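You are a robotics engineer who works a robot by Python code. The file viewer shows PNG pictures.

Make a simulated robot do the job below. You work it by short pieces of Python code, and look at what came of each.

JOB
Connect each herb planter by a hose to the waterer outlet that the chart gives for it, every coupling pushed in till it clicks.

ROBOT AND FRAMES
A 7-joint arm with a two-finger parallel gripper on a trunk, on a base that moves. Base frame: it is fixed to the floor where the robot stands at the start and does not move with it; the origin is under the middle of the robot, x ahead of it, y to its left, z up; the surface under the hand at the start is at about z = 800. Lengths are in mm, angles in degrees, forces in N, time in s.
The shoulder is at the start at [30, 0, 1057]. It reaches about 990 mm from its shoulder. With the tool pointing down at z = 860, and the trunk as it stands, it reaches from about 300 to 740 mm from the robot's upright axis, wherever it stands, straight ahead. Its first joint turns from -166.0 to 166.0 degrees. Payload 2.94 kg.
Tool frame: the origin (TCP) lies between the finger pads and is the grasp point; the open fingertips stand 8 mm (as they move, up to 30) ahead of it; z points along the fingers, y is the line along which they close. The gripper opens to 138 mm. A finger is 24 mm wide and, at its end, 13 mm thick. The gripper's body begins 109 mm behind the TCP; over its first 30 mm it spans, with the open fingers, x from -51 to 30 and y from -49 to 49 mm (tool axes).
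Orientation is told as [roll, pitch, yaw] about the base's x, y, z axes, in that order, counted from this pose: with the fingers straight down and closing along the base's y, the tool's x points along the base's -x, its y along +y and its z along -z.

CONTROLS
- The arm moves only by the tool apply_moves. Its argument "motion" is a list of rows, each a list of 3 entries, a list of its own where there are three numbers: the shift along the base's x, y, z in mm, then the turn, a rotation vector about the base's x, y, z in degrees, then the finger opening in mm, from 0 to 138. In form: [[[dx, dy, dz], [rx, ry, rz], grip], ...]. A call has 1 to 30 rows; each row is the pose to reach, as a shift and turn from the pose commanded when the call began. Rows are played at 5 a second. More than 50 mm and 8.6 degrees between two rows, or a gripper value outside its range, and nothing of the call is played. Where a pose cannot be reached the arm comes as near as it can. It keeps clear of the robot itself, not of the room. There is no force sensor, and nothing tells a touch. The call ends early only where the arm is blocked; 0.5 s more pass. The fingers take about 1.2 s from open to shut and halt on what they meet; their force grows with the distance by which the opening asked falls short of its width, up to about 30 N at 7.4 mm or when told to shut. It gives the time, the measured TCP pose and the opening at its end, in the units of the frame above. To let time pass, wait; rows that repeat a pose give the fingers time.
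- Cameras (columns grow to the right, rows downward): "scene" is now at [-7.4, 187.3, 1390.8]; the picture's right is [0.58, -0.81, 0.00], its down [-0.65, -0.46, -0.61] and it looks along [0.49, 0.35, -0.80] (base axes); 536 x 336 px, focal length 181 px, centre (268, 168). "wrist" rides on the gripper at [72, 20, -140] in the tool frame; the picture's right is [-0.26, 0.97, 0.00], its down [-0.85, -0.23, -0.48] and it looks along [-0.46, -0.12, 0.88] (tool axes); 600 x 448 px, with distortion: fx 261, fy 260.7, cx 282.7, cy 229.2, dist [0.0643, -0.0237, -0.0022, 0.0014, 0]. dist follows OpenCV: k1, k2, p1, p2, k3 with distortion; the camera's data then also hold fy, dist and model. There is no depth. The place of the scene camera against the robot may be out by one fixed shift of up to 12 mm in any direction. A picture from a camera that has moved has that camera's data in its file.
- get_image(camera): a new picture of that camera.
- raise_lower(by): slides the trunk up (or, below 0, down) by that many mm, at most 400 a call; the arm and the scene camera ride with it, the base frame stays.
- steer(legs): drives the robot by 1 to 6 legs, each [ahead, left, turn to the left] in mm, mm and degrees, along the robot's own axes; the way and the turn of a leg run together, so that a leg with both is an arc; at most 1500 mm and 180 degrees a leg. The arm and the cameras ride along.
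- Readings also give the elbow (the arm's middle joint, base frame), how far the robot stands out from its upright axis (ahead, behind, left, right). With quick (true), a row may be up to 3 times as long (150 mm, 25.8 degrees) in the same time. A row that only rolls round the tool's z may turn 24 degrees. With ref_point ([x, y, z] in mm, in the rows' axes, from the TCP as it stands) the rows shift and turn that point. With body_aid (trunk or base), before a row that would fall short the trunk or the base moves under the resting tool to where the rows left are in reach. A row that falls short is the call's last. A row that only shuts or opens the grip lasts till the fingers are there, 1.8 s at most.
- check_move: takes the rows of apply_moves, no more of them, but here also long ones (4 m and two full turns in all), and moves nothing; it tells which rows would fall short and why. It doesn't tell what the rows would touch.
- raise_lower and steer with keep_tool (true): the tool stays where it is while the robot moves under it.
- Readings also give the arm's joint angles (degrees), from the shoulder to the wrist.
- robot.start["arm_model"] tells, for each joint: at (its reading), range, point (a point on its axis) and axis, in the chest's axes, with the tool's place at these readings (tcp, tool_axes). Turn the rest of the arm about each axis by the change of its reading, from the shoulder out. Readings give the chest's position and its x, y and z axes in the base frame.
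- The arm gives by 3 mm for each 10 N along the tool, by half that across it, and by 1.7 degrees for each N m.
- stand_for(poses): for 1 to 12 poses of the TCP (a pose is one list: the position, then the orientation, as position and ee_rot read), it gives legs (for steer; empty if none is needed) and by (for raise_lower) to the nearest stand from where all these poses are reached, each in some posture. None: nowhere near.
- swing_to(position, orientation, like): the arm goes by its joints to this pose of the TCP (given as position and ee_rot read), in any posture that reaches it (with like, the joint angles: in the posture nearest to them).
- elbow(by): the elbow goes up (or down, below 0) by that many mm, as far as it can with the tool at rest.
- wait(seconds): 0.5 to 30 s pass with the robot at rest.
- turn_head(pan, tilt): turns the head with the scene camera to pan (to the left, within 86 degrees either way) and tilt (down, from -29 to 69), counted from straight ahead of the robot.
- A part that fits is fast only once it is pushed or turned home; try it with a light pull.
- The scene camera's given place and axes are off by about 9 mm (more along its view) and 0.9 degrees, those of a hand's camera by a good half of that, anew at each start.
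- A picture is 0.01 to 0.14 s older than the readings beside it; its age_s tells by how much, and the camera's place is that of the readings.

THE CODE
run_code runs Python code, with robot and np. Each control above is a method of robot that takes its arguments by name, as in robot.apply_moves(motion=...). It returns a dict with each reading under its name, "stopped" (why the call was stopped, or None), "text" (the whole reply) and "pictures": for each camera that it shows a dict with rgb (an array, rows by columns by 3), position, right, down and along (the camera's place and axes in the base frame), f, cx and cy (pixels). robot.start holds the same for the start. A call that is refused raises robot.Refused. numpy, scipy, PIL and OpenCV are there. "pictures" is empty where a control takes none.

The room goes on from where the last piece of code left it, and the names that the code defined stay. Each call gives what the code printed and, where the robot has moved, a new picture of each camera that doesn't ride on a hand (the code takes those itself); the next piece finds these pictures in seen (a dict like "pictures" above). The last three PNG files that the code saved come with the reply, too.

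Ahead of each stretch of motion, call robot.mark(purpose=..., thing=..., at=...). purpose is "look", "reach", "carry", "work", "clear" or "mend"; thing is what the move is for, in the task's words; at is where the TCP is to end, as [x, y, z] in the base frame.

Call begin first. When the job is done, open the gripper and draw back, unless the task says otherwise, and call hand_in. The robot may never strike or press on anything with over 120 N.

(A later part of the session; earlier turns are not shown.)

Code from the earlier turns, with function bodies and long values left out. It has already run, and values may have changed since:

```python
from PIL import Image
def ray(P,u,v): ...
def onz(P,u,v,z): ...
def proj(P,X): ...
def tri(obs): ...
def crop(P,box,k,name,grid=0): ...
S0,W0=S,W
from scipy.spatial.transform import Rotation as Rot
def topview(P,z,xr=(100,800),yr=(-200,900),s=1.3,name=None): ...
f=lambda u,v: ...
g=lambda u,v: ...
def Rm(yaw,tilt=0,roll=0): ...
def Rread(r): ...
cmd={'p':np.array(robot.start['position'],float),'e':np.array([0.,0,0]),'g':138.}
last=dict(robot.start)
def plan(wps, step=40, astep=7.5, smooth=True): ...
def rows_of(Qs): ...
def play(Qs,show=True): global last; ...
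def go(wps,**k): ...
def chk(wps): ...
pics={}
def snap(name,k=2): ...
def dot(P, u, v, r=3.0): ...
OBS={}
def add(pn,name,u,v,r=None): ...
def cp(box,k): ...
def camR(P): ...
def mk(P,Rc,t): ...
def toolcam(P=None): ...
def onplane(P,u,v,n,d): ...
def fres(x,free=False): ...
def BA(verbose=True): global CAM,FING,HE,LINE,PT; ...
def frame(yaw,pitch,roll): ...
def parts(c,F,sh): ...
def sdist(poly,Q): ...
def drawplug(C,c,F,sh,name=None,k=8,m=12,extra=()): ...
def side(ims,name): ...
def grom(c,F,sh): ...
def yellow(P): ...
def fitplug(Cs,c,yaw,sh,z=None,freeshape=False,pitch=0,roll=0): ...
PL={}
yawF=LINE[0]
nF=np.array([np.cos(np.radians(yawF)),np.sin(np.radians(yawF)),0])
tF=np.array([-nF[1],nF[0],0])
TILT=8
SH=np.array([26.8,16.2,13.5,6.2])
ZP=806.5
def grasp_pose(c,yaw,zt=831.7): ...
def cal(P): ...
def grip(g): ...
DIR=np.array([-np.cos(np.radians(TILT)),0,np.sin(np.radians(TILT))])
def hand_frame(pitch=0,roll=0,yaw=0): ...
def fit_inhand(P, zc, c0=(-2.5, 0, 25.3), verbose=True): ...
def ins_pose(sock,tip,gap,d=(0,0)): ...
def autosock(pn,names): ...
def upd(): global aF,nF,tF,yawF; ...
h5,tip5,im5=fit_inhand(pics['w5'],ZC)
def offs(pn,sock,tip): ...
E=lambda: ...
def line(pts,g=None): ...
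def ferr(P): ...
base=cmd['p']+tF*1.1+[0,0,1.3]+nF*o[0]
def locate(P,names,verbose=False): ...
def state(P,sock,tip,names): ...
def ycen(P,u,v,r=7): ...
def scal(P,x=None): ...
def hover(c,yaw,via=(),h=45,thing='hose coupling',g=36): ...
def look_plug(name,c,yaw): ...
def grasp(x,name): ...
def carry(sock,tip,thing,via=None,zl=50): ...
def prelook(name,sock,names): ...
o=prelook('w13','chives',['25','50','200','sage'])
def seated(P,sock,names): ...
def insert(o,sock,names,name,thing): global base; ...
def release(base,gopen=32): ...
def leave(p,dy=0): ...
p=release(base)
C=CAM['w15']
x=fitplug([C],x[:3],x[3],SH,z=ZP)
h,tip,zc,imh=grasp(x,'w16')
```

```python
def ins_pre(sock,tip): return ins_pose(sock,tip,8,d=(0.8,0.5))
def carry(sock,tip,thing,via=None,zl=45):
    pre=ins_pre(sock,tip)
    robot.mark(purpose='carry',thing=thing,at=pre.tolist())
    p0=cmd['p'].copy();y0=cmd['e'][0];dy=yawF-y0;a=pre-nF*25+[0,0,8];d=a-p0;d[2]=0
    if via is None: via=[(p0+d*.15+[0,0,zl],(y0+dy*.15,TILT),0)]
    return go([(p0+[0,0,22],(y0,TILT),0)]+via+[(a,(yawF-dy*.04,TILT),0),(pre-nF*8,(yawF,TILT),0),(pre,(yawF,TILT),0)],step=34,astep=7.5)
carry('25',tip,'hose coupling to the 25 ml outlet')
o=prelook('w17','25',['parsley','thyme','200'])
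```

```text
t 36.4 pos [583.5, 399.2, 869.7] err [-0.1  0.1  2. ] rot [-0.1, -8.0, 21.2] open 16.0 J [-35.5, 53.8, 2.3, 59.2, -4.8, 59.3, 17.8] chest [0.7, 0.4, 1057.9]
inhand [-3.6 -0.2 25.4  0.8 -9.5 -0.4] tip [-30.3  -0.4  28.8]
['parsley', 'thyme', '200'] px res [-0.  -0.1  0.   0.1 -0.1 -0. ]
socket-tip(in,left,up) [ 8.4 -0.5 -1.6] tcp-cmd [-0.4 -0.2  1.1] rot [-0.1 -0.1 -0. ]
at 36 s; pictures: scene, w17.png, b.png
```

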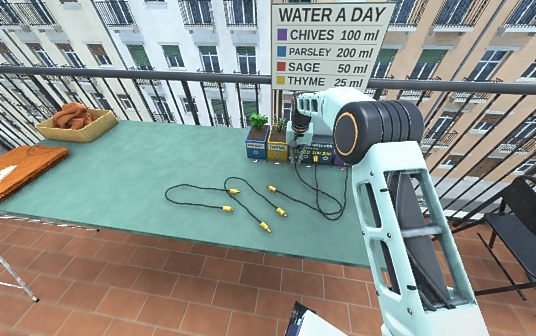

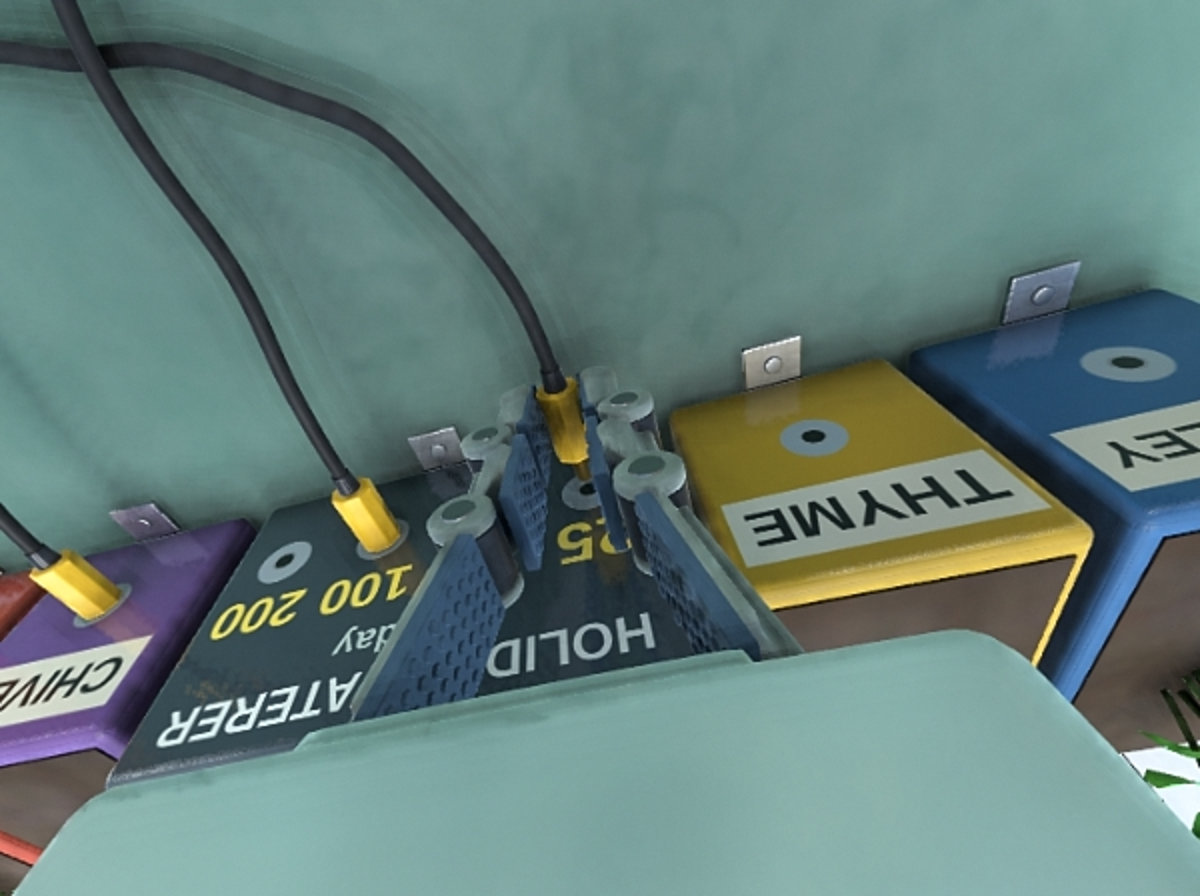

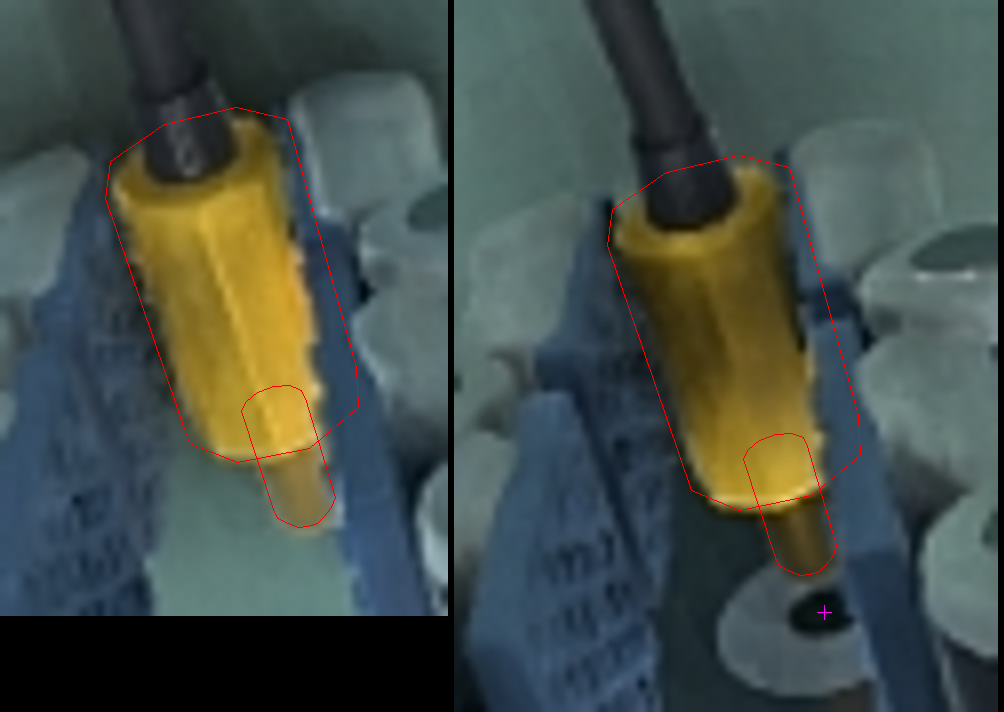

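```python
def insert(o,sock,names,name,thing):
    global base
    base=cmd['p']+nF*o[0]+tF*(o[1]+.3)+[0,0,(o[2]+.6)*.9]
    robot.mark(purpose='work',thing=thing,at=(base+nF*12.5).tolist())
    line([base+nF*d for d in(-5,-2,1,4,7.5,11,14,16.5,17.7)])
    P=snap(name+'a',0);a=crop(P,(250,170,330,260),8,'a.png');s1=state(P,sock,tip,names)
    if s1[0]>-11.3 or last['stopped']: print('NOT HOME');return False
    line([base+nF*d for d in(13,9.7)])
    P=snap(name+'b',0);b=crop(P,(250,170,330,260),8,'a.png');s2=state(P,sock,tip,names)
    side([np.array(a),np.array(b)],'a.png');return s2[0]<-11.3
print(insert(o,'25',['parsley','thyme','200'],'w18','hose coupling into the 25 ml outlet'))
def top(name='c.png'):
    S=scal(robot.get_image(camera='scene')['pictures']['scene']);topview(S,ZP,xr=(150,760),yr=(-100,850),s=1.5,name=name);return S
Sa=top()
```

```text
t 38.5 pos [602.9, 406.8, 869.7] err [-5.1 -1.5  2.9] rot [0.0, -7.6, 21.2] open 16.0 J [-35.0, 58.9, 2.5, 49.3, -4.6, 64.5, 16.7] chest [-1.8, 0.3, 1058.3]
['parsley', 'thyme', '200'] px res [-0.  -0.1 -0.   0.   0.  -0.1]
socket-tip(in,left,up) [-12.2  -0.4  -1.2] tcp-cmd [-5.6 -0.2  1.9] rot [-0.2  0.4  0.1]
t 39.2 pos [602.5, 406.7, 869.3] err [2.  1.3 2.5] rot [0.1, -8.7, 21.2] open 16.0 J [-35.1, 57.5, 2.4, 52.0, -4.8, 62.3, 17.0] chest [-0.8, -0.3, 1057.5]
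['parsley', 'thyme', '200'] px res [ 0.  -0.  -0.   0.1 -0.  -0. ]
socket-tip(in,left,up) [-12.2  -0.4  -1.3] tcp-cmd [ 1.9 -0.2  1.4] rot [ 0.2 -0.5  0. ]
True
at 39 s; pictures: scene, a.png, c.png
```

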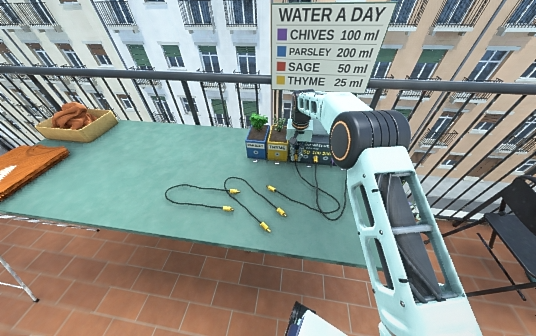

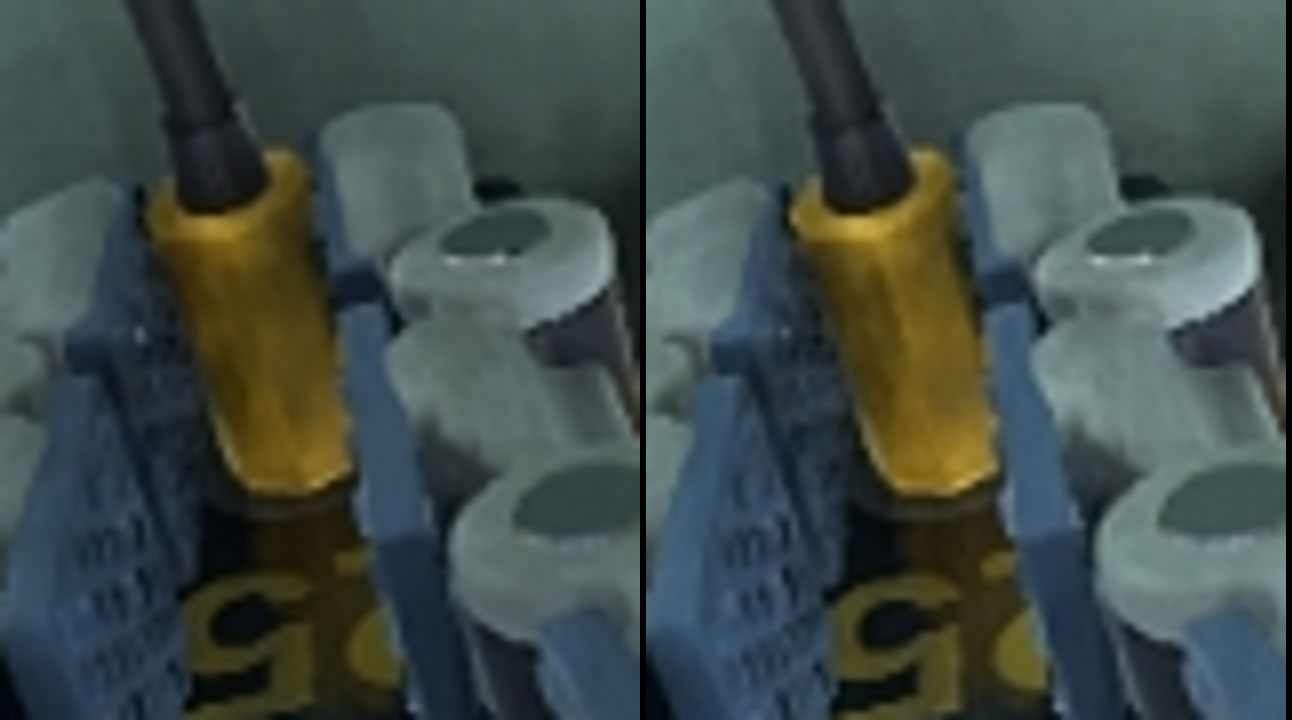

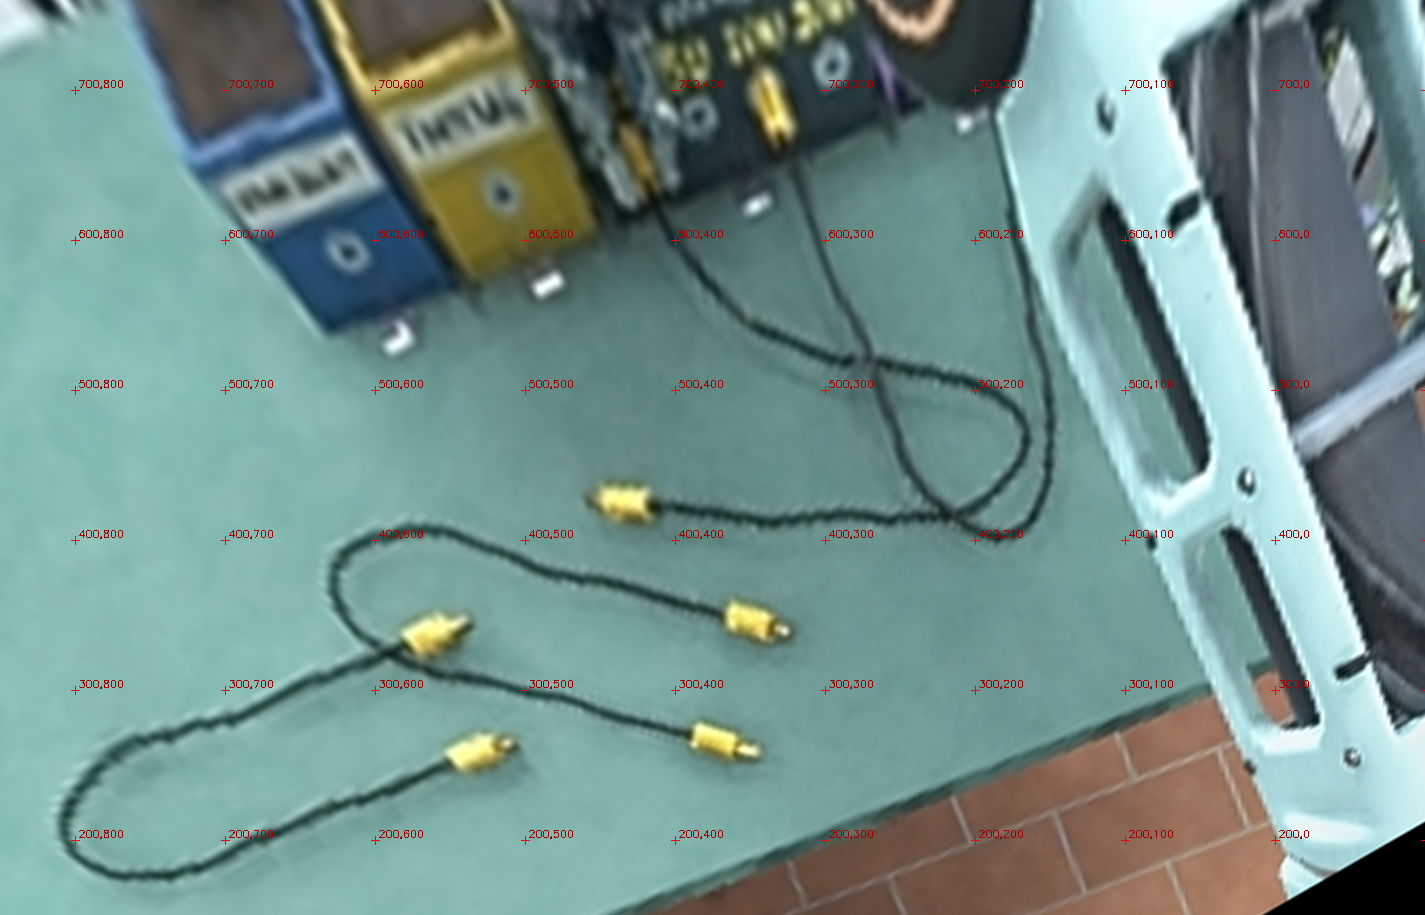

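```python
p=release(base)
hover([423,433],86,via=leave(p,8),thing='hose coupling for the thyme')
x=look_plug('w19',[423,433],86)
```

```text
t 42.2 pos [423.3, 422.2, 878.4] err [1.1 0.7 1.7] rot [-0.2, -8.1, 86.3] open 35.9 J [-29.7, 38.5, 21.5, 89.1, -10.9, 48.4, -33.4] chest [-0.9, -0.4, 1057.5]
[421.5 433.  806.5  86.5   0.7  15.5  26.8  16.2  13.5   6.2]
at 42 s; pictures: scene, w19.png, b.png
```

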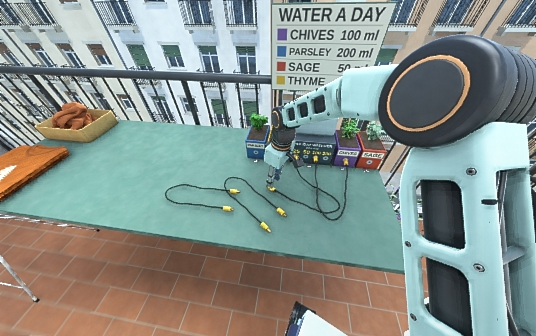

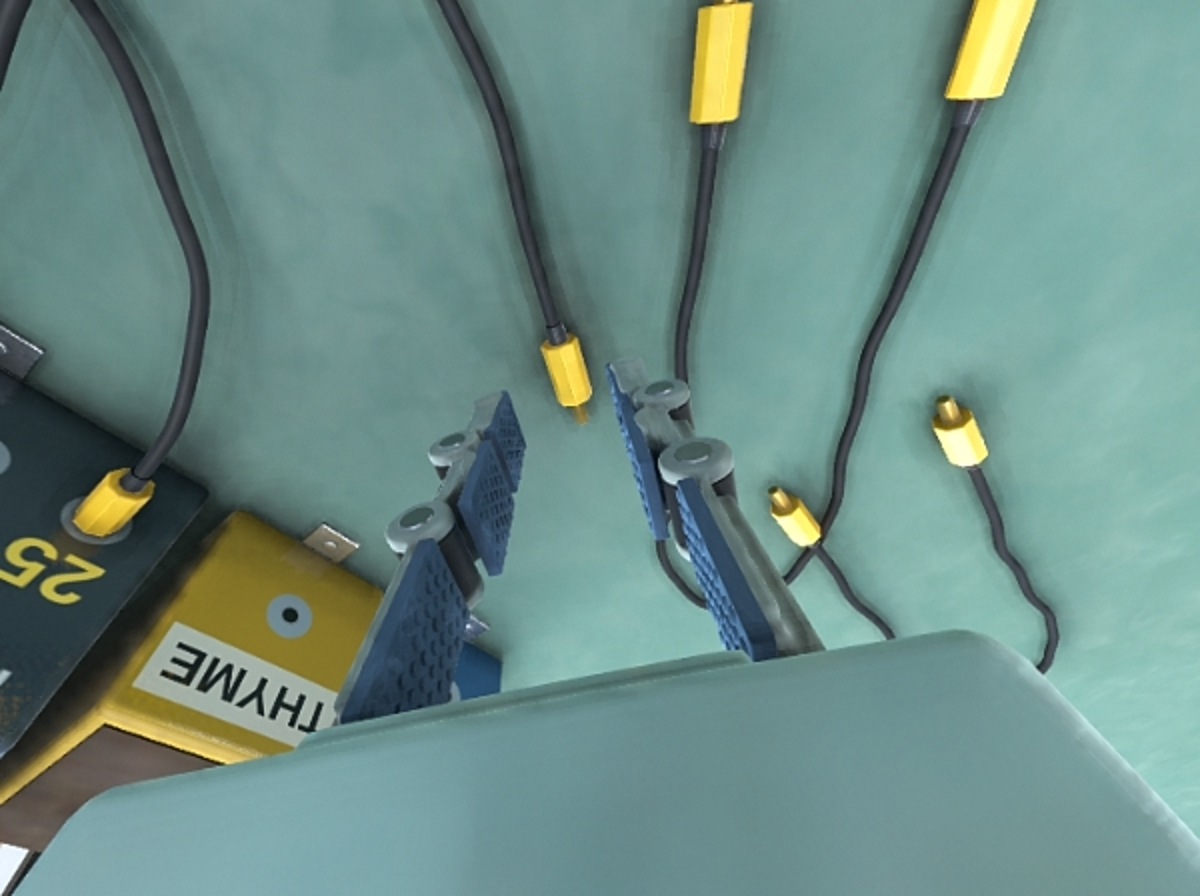

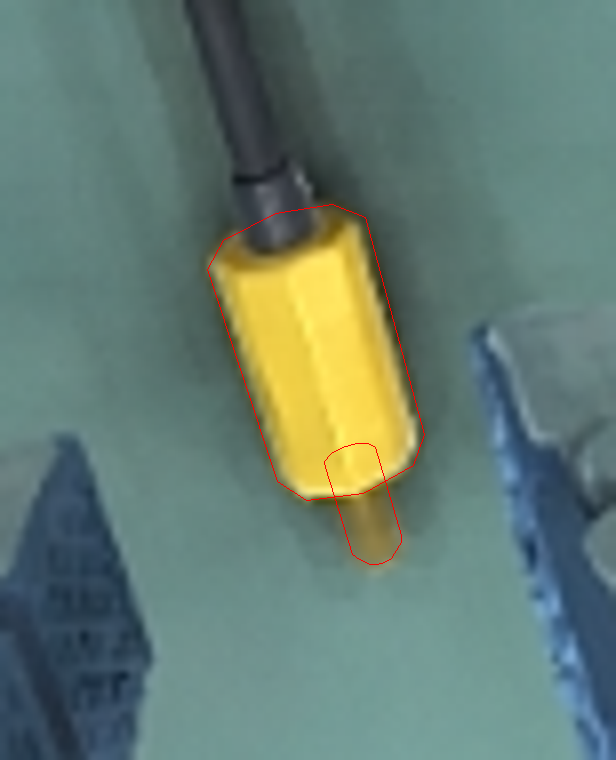

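```python
def grasp(x,name,dz=0,zp=None):
    Ph=pics[list(pics)[-1]];bias=((cal(Ph)['tcpf']+Ph['tcp'])/2-cmd['p'])*.75;print('bias',bias)
    p=grasp_pose(x[:3],x[3])-bias+[0,0,dz]
    Q=plan([(p+[0,0,20],(x[3],TILT),cmd['g']),(p+[0,0,5],(x[3],TILT),cmd['g']),(p,(x[3],TILT),cmd['g'])],step=20)
    play(list(Q)+[Q[-1]],show=False);grip(0)
    P=snap(name,0);C=cal(P);zc=(C['tcpf'][2]+P['tcp'][2]+(cmd['p'][2]+bias[2]))/3-(ZP if zp is None else zp)
    h,tip,im=fit_inhand(P,zc);side([im5,im],'b.png');crop(P,(200,140,380,280),6,'a.png')
    return h,h[:3]+DIR*(SH[0]/2+SH[2]),zc,im
h,tip,zc,imh=grasp(x,'w20');print(tip)
```

```text
bias [0.3 0.6 1.4]
t 44.5 pos [421.1, 424.0, 831.1] err [ 0.3 -1.8  0.8] rot [0.0, -8.0, 86.5] open 15.8 J [-30.7, 43.0, 20.4, 90.0, -12.3, 43.5, -32.8] chest [-0.9, -0.4, 1057.5]
inhand [-3.4 -0.2 25.3  2.3  5.3 -0.6] tip [-30.2  -0.4  28. ]
[-30.1  -0.2  29.1]
at 45 s; pictures: scene, b.png, a.png
```

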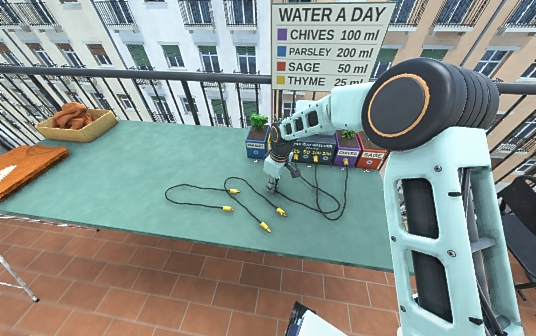

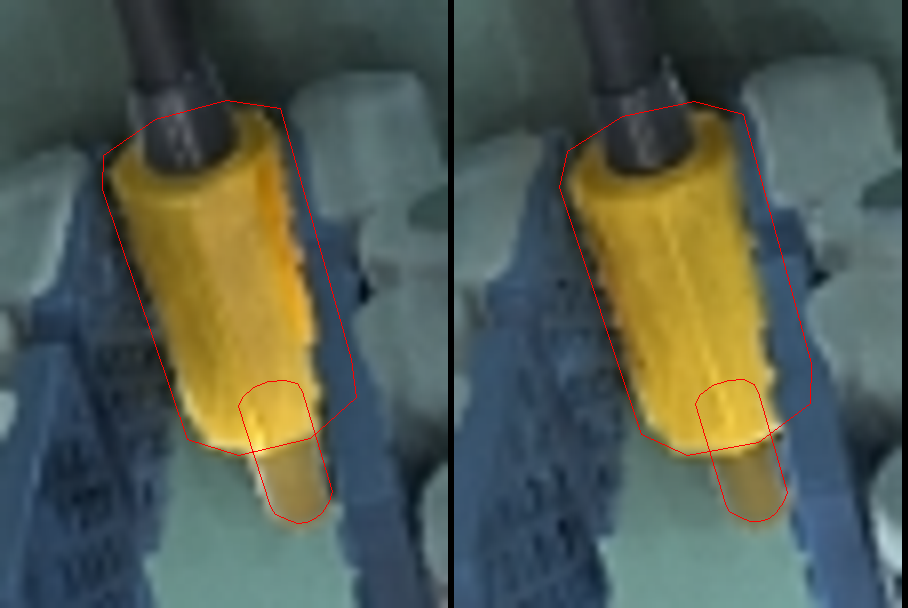

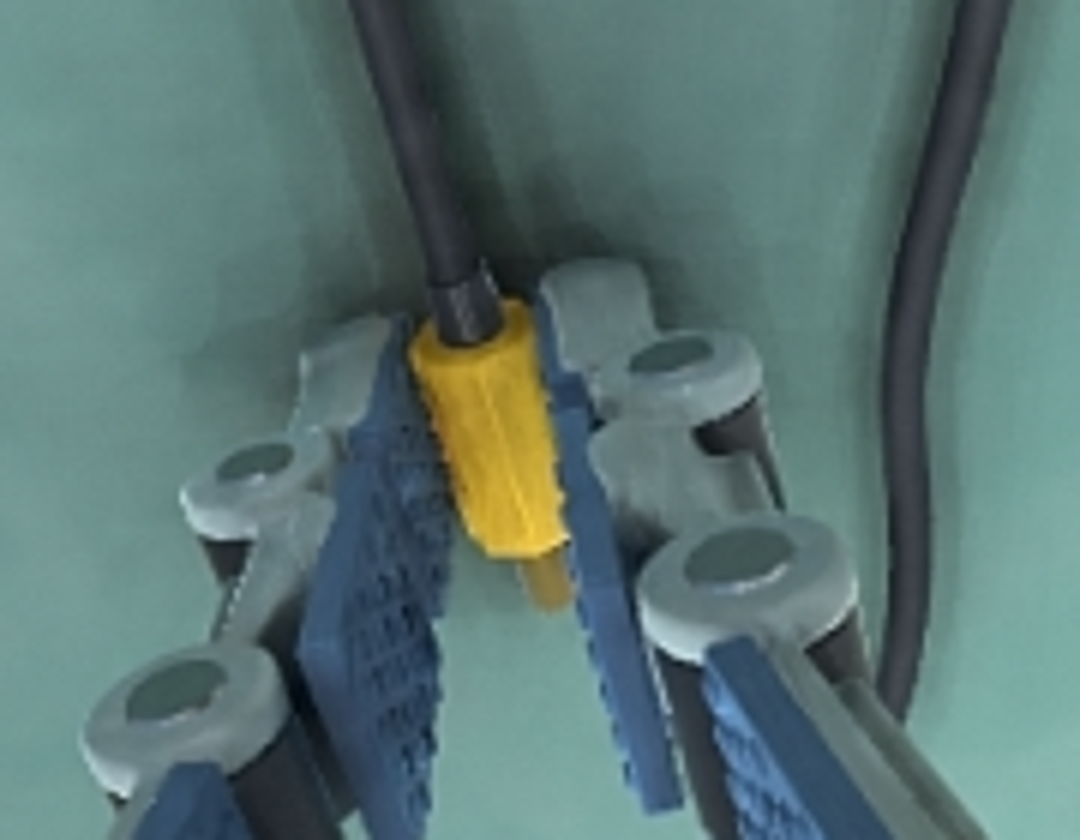

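```python
def ins_pre(sock,tip): return ins_pose(sock,tip,8,d=(0.5,-0.6))
carry('thyme',tip,'hose coupling to the thyme planter')
o=prelook('w21','thyme',['parsley','50','200'])
```

```text
t 47.0 pos [551.2, 479.7, 866.6] err [-0.1 -0.7  0.1] rot [-0.1, -7.9, 21.1] open 15.8 J [-43.3, 60.2, 1.3, 47.0, -4.8, 65.6, 24.4] chest [-1.0, -0.5, 1057.5]
inhand [-5.8 -0.9 25.6  2.1 -7.1 -4.5] tip [-32.4  -3.   28.4]
['parsley', '50', '200'] px res [ 0.  -0.  -0.1  0.1  0.  -0. ]
socket-tip(in,left,up) [9.2 0.1 1. ] tcp-cmd [-1.1 -0.5 -0.3] rot [-0.2  0.1  0. ]
at 47 s; pictures: scene, w21.png, b.png
```

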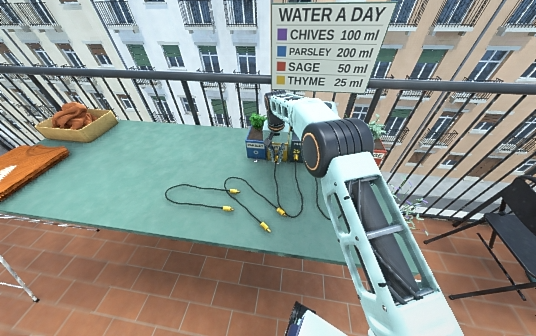

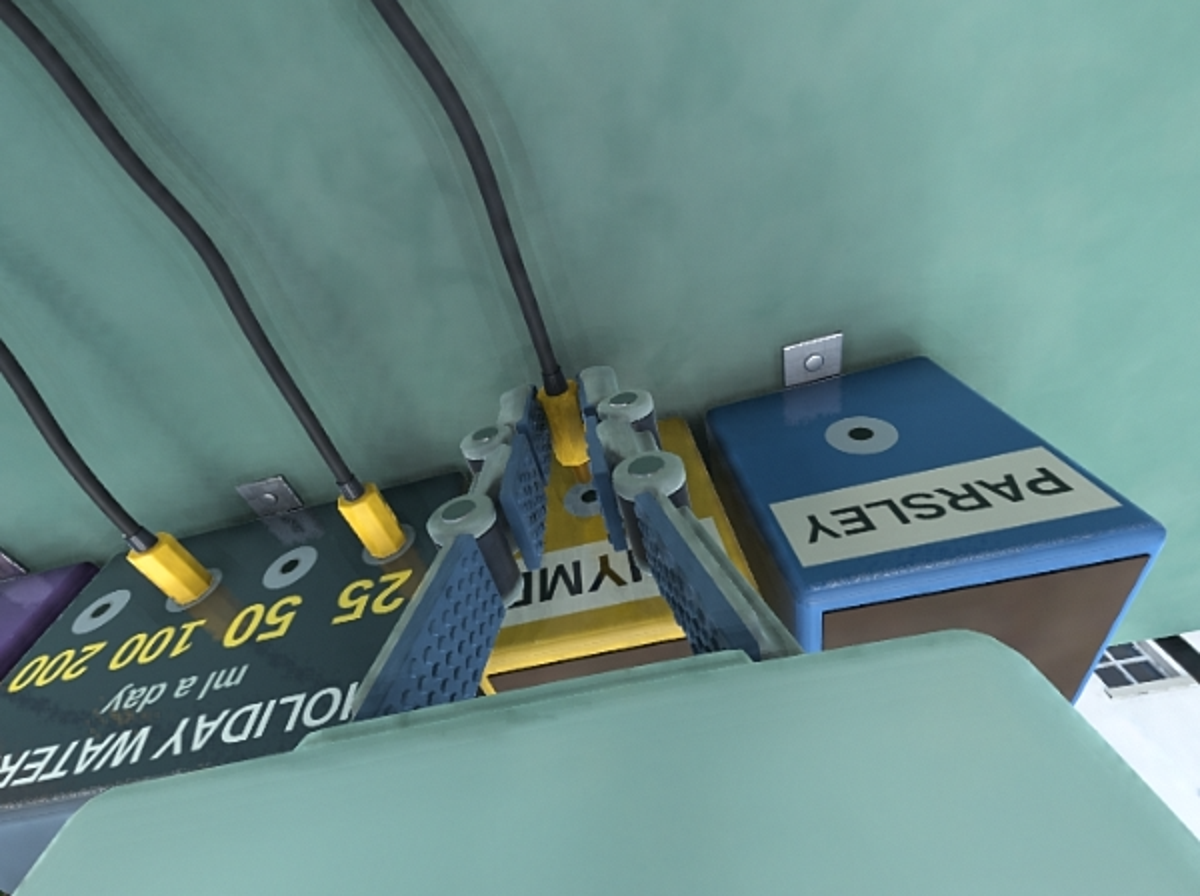

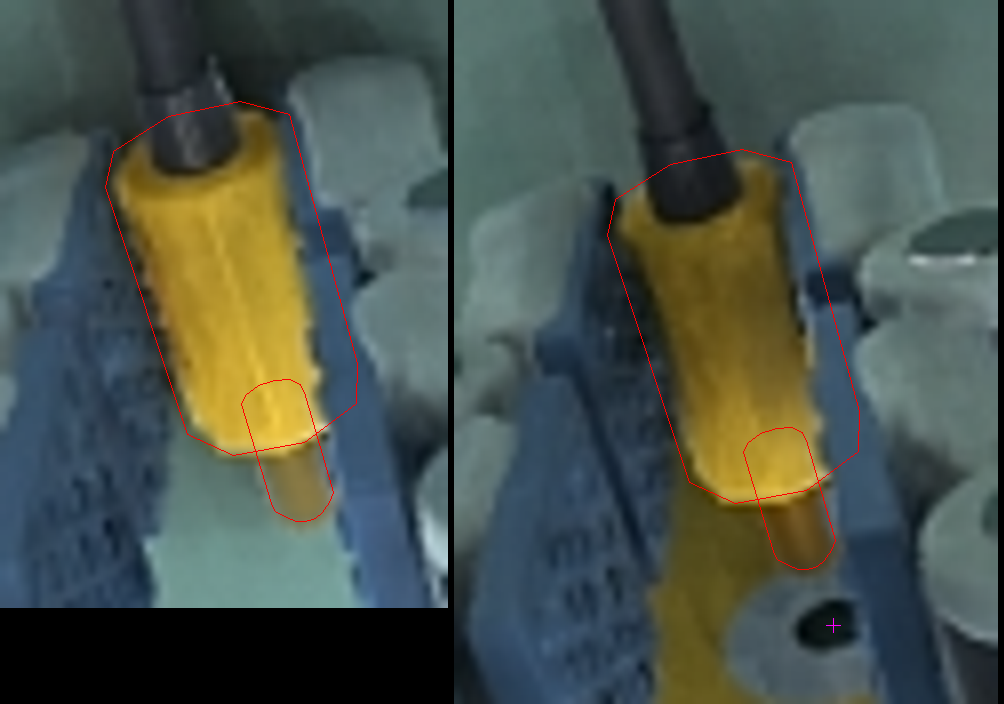

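```python
print(insert(o,'thyme',['parsley','50','200'],'w22','hose coupling into the thyme planter'))
Sa=top()
```

```text
t 48.9 pos [572.4, 487.2, 867.4] err [-3.8 -3.2 -0.5] rot [-0.2, -7.2, 21.3] open 15.8 J [-42.7, 68.5, 1.5, 30.3, -4.5, 74.7, 22.9] chest [-1.2, -0.9, 1057.2]
['parsley', '50', '200'] px res [ 0. -0. -0.  0.  0. -0.]
socket-tip(in,left,up) [-12.4  -0.   -0.4] tcp-cmd [-6.  -0.8  0.1] rot [-0.5  0.7  0.2]
t 49.5 pos [572.1, 486.9, 866.9] err [ 3.3 -0.7 -1. ] rot [-0.1, -8.2, 21.4] open 15.8 J [-42.8, 65.7, 1.5, 36.0, -4.7, 70.8, 23.1] chest [1.7, -0.1, 1057.8]
['parsley', '50', '200'] px res [-0.  -0.  -0.1  0.   0.1 -0. ]
socket-tip(in,left,up) [-12.5  -0.1  -0.5] tcp-cmd [ 1.5 -0.9 -0.5] rot [ 0.  -0.2  0.2]
True
at 49 s; pictures: scene, a.png, c.png
```

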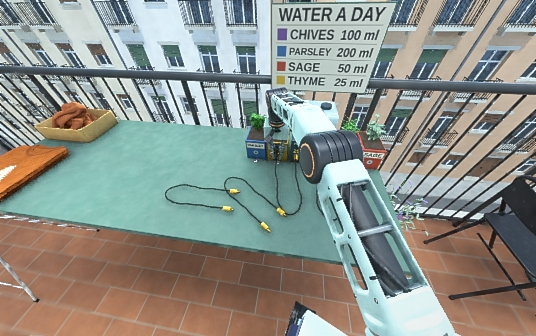

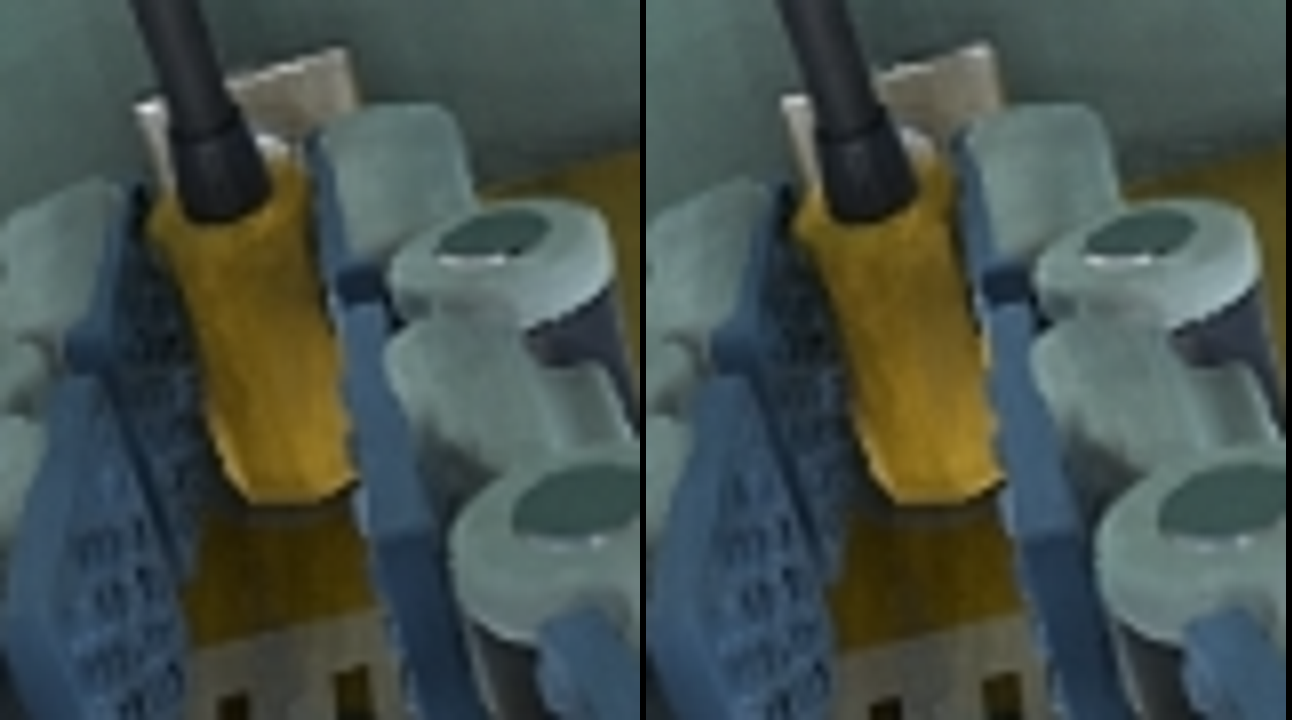

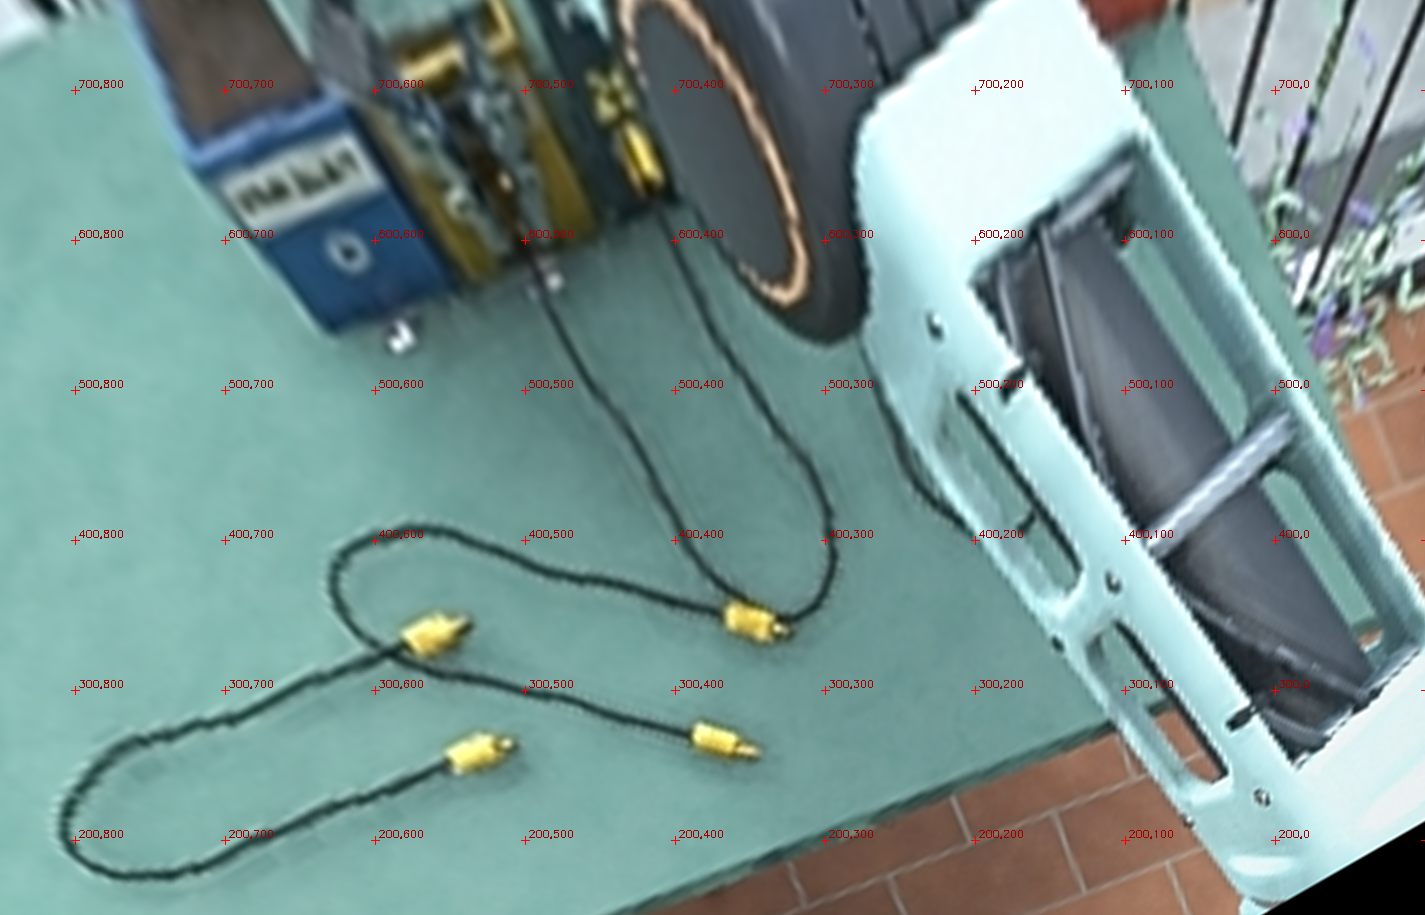

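```python
for nm,c0,y0 in[('A1',[253,528,ZP],-70),('A2',[331,559,ZP],-70),('B1',[261,368,ZP],-105),('B2',[342,347,ZP],-105)]:
    vs=[CAM['w0'],CAM['w15'],cal(pics['w19'])] if nm[0]=='A' else [CAM['w0'],cal(pics['w19'])]
    PL[nm]=fitplug(vs,c0,y0,SH);print(nm,PL[nm])
poses=[list(ins_pose(s,tip,-19))+[0,-TILT,yawF] for s in('parsley','200','50','sage')]+[list(grasp_pose(PL[k][:3],PL[k][3]))+[0,-TILT,PL[k][3]] for k in('A1','A2','B1','B2')]
poses=[[float(v) for v in p] for p in poses]
print(robot.stand_for(poses=poses)['text'])
chk([(ins_pose('parsley',tip,-19),(yawF,TILT),0)])
print(last['text'])
```

```text
A1 [254.3 532.9 804.3 -69.7   1.7  21.1  26.8  16.2  13.5   6.2]
A2 [332.1 561.5 804.5 -66.5   0.7   8.3  26.8  16.2  13.5   6.2]
B1 [ 263.   373.   806.8 -105.2    0.7    6.8   26.8   16.2   13.5    6.2]
B2 [ 343.8  349.1  809.2 -105.9   -1.6  -18.7   26.8   16.2   13.5    6.2]
legs: [[75.0, 150.0, 0.0]]
by: 0.0
would fall short: row 1 (row 1: the arm is stretched; short by 63.0 mm and 0.0 degrees; no clear posture reaches the last pose from here; it does with the base 71.0 mm ahead and 71.0 to the left; it does with the tool turned by [27.0, -12.0, 3.0] degrees about the base axes; with body_aid the robot looks for a place from which the rows are in reach)
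time_s: 49.5
position: [572.1, 486.9, 866.9]
ee_rot: [-0.1, -8.2, 21.4]
opening: 15.8
joint angles: [-42.8, 65.7, 1.5, 36.0, -4.7, 70.8, 23.1]
elbow: [279.3, 230.2, 1174.6]
joints allow a turn about the tool's z of: [160.0, -200.0]
trunk travel left (down, up): [-277.0, 176.0]
robot x, y, heading: [-1.3, 2.0, -0.0]
stands out: [608.0, 283.0, 537.0, 283.0]
chest position: [1.7, -0.1, 1057.8]
chest axes: [[1.0, -0.0002, -0.0004], [0.0002, 1.0, -0.0003], [0.0004, 0.0003, 1.0]]
head pan, tilt: [30.0, 44.9]
at 49 s; pictures: scene
```

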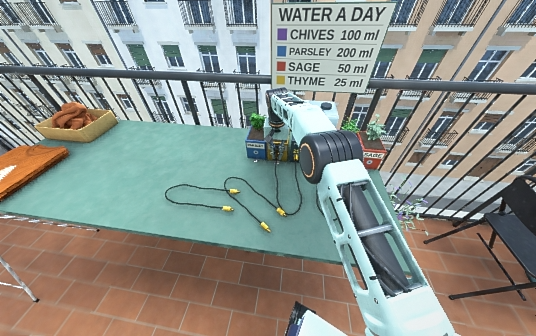

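```python
Sc=scal(S0)
for z in(300,400,500,600,700,800):
    print(z,onz(Sc,935/3,817/3,z),onz(Sc,1200/3,992/3,z),'|',onz(CAM['w0'],75,46,z),onz(CAM['w0'],200,2,z))
print('edge',[ (onz(Sc,u/3,v/3,799)@nF).round() for u,v in[(1277,757),(700,620),(370,548)]])
print('feet',onz(Sc,900/3,800/3,100),onz(CAM['w0'],232,80,60),onz(CAM['w0'],155,102,60))
Image.fromarray(S0['rgb']).resize((1608,1008),Image.LANCZOS).save('s.png')
```

```text
300 [233.2 114.3 300. ] [ 256.1 -305.1  300. ] | [ -36.8 -409.7  300. ] [-35.9  67.  300. ]
400 [211.1 122.2 400. ] [ 231.8 -258.2  400. ] | [ -11.  -351.5  400. ] [-10.1  84.1 400. ]
500 [188.9 130.1 500. ] [ 207.5 -211.4  500. ] | [  14.9 -293.4  500. ] [ 15.7 101.2 500. ]
600 [166.8 138.  600. ] [ 183.2 -164.6  600. ] | [  40.8 -235.2  600. ] [ 41.5 118.3 600. ]
700 [144.6 145.9 700. ] [ 159.  -117.8  700. ] | [  66.6 -177.   700. ] [ 67.2 135.4 700. ]
800 [122.5 153.8 800. ] [134.7 -70.9 800. ] | [  92.5 -118.8  800. ] [ 93.  152.5 800. ]
edge [np.float64(303.0), np.float64(304.0), np.float64(296.0)]
feet [263.2 172.2 100. ] [185.   54.4  60. ] [ 176.8 -328.2   60. ]
at 49 s; pictures: s.png
```

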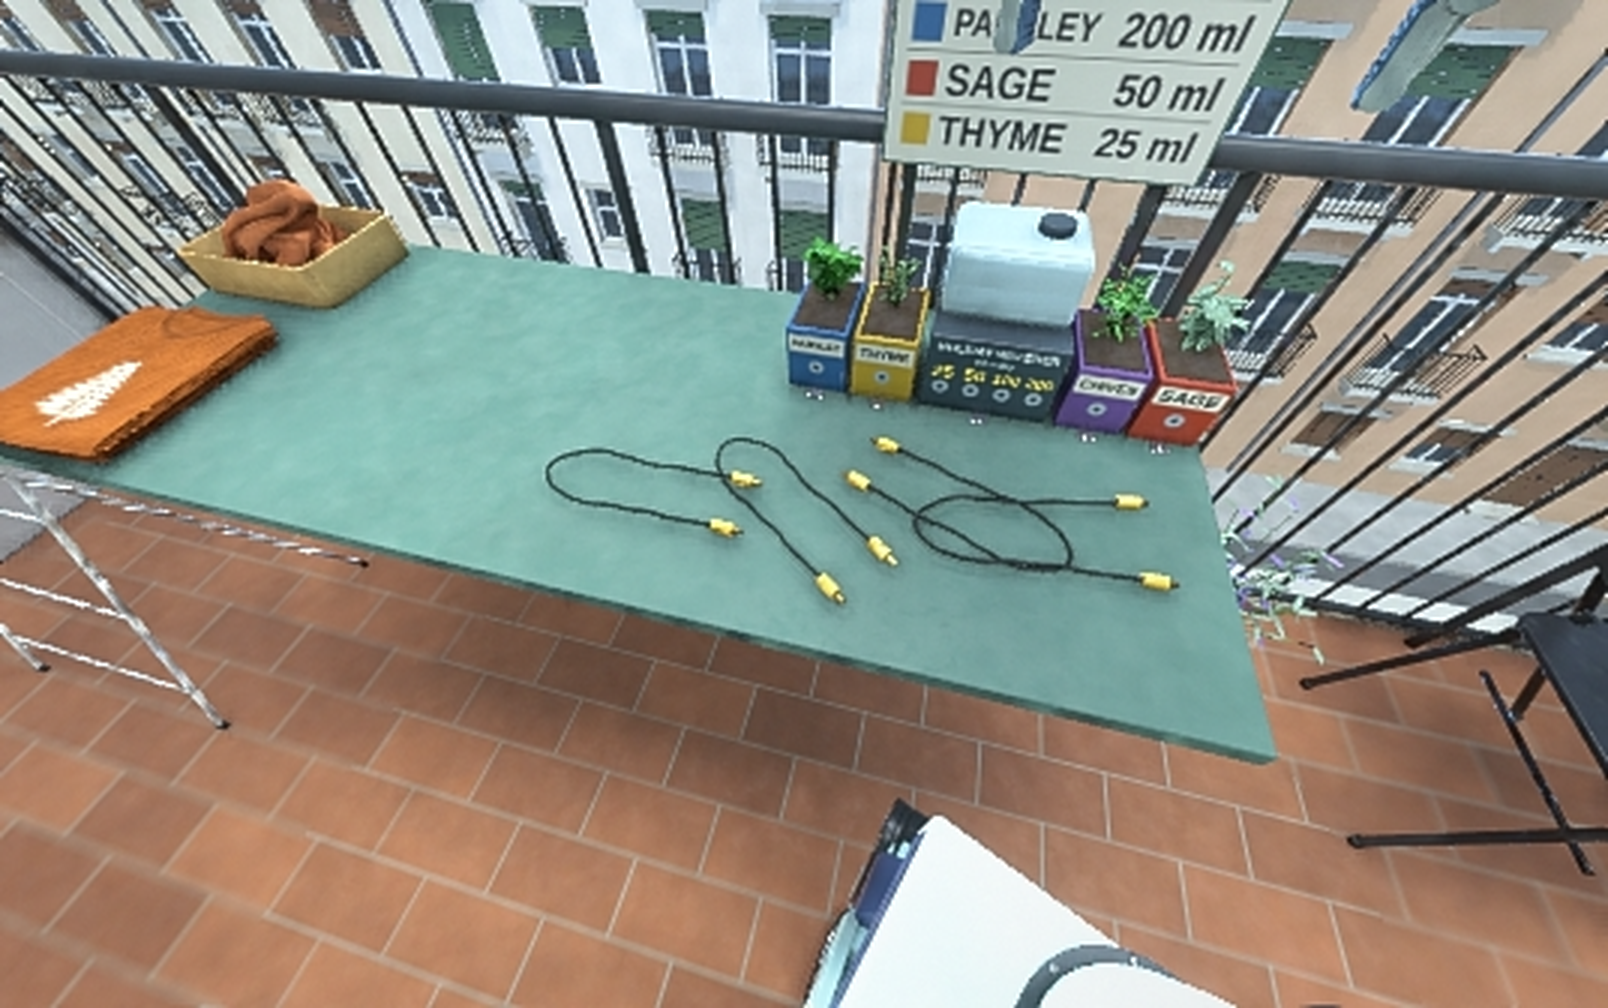

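```python
p=release(base)
x=PL['A2'];yaw=x[3];u=np.array([np.cos(np.radians(yaw)),np.sin(np.radians(yaw)),0])
g=grasp_pose(x[:3],yaw);hv=g+[0,0,55]+u*5
robot.mark(purpose='reach',thing='hose coupling for the parsley',at=g.tolist())
go(leave(p,-8)+[(hv-[0,130,0],(yaw,TILT),32)])
b0=np.array(last['robot x, y, heading']);p_before=np.array(last['position'])
r=robot.steer(legs=[[0,130,0]]);print(r['text']);last=r
b1=np.array(r['robot x, y, heading']);dth=b1[2]-b0[2]
Rz=Rot.from_euler('z',dth,degrees=True).as_matrix()
cmd['p']=Rz@(cmd['p']-[b0[0],b0[1],0])+[b1[0],b1[1],0];cmd['e']=cmd['e']+[dth,0,0]
print(cmd,np.array(r['position'])-cmd['p'])
P=snap('w23');crop(P,(220,110,380,260),8,'a.png');
```

```text
t 53.1 pos [332.6, 432.0, 886.3] err [ 1.1 -0.9 -0.4] rot [-0.1, -8.0, -66.8] open 32.2 J [-71.3, 37.8, -18.6, 88.1, 5.3, 60.2, 119.9] chest [1.5, -0.5, 1057.8]
time_s: 55.0
position: [332.3, 563.6, 886.8]
ee_rot: [-0.2, -7.9, -66.6]
opening: 32.2
joint angles: [-71.2, 37.8, -18.5, 88.0, 5.3, 60.3, 119.7]
elbow: [121.0, 358.8, 1321.7]
trunk travel left (down, up): [-278.0, 176.0]
robot x, y, heading: [1.8, 129.5, 0.3]
stands out: [382.0, 283.0, 549.0, 283.0]
chest position: [0.5, 130.2, 1057.8]
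chest axes: [[1.0, 0.0, 0.0], [0.0, 1.0, 0.0001], [0.0, -0.0001, 1.0]]
head pan, tilt: [30.0, 44.9]
{'p': array([332.6, 562.3, 886.7]), 'e': array([-66.2,   8. ,   0. ]), 'g': 32.0} [-0.3  1.3  0.1]
at 55 s; pictures: scene, w23.png, a.png
```

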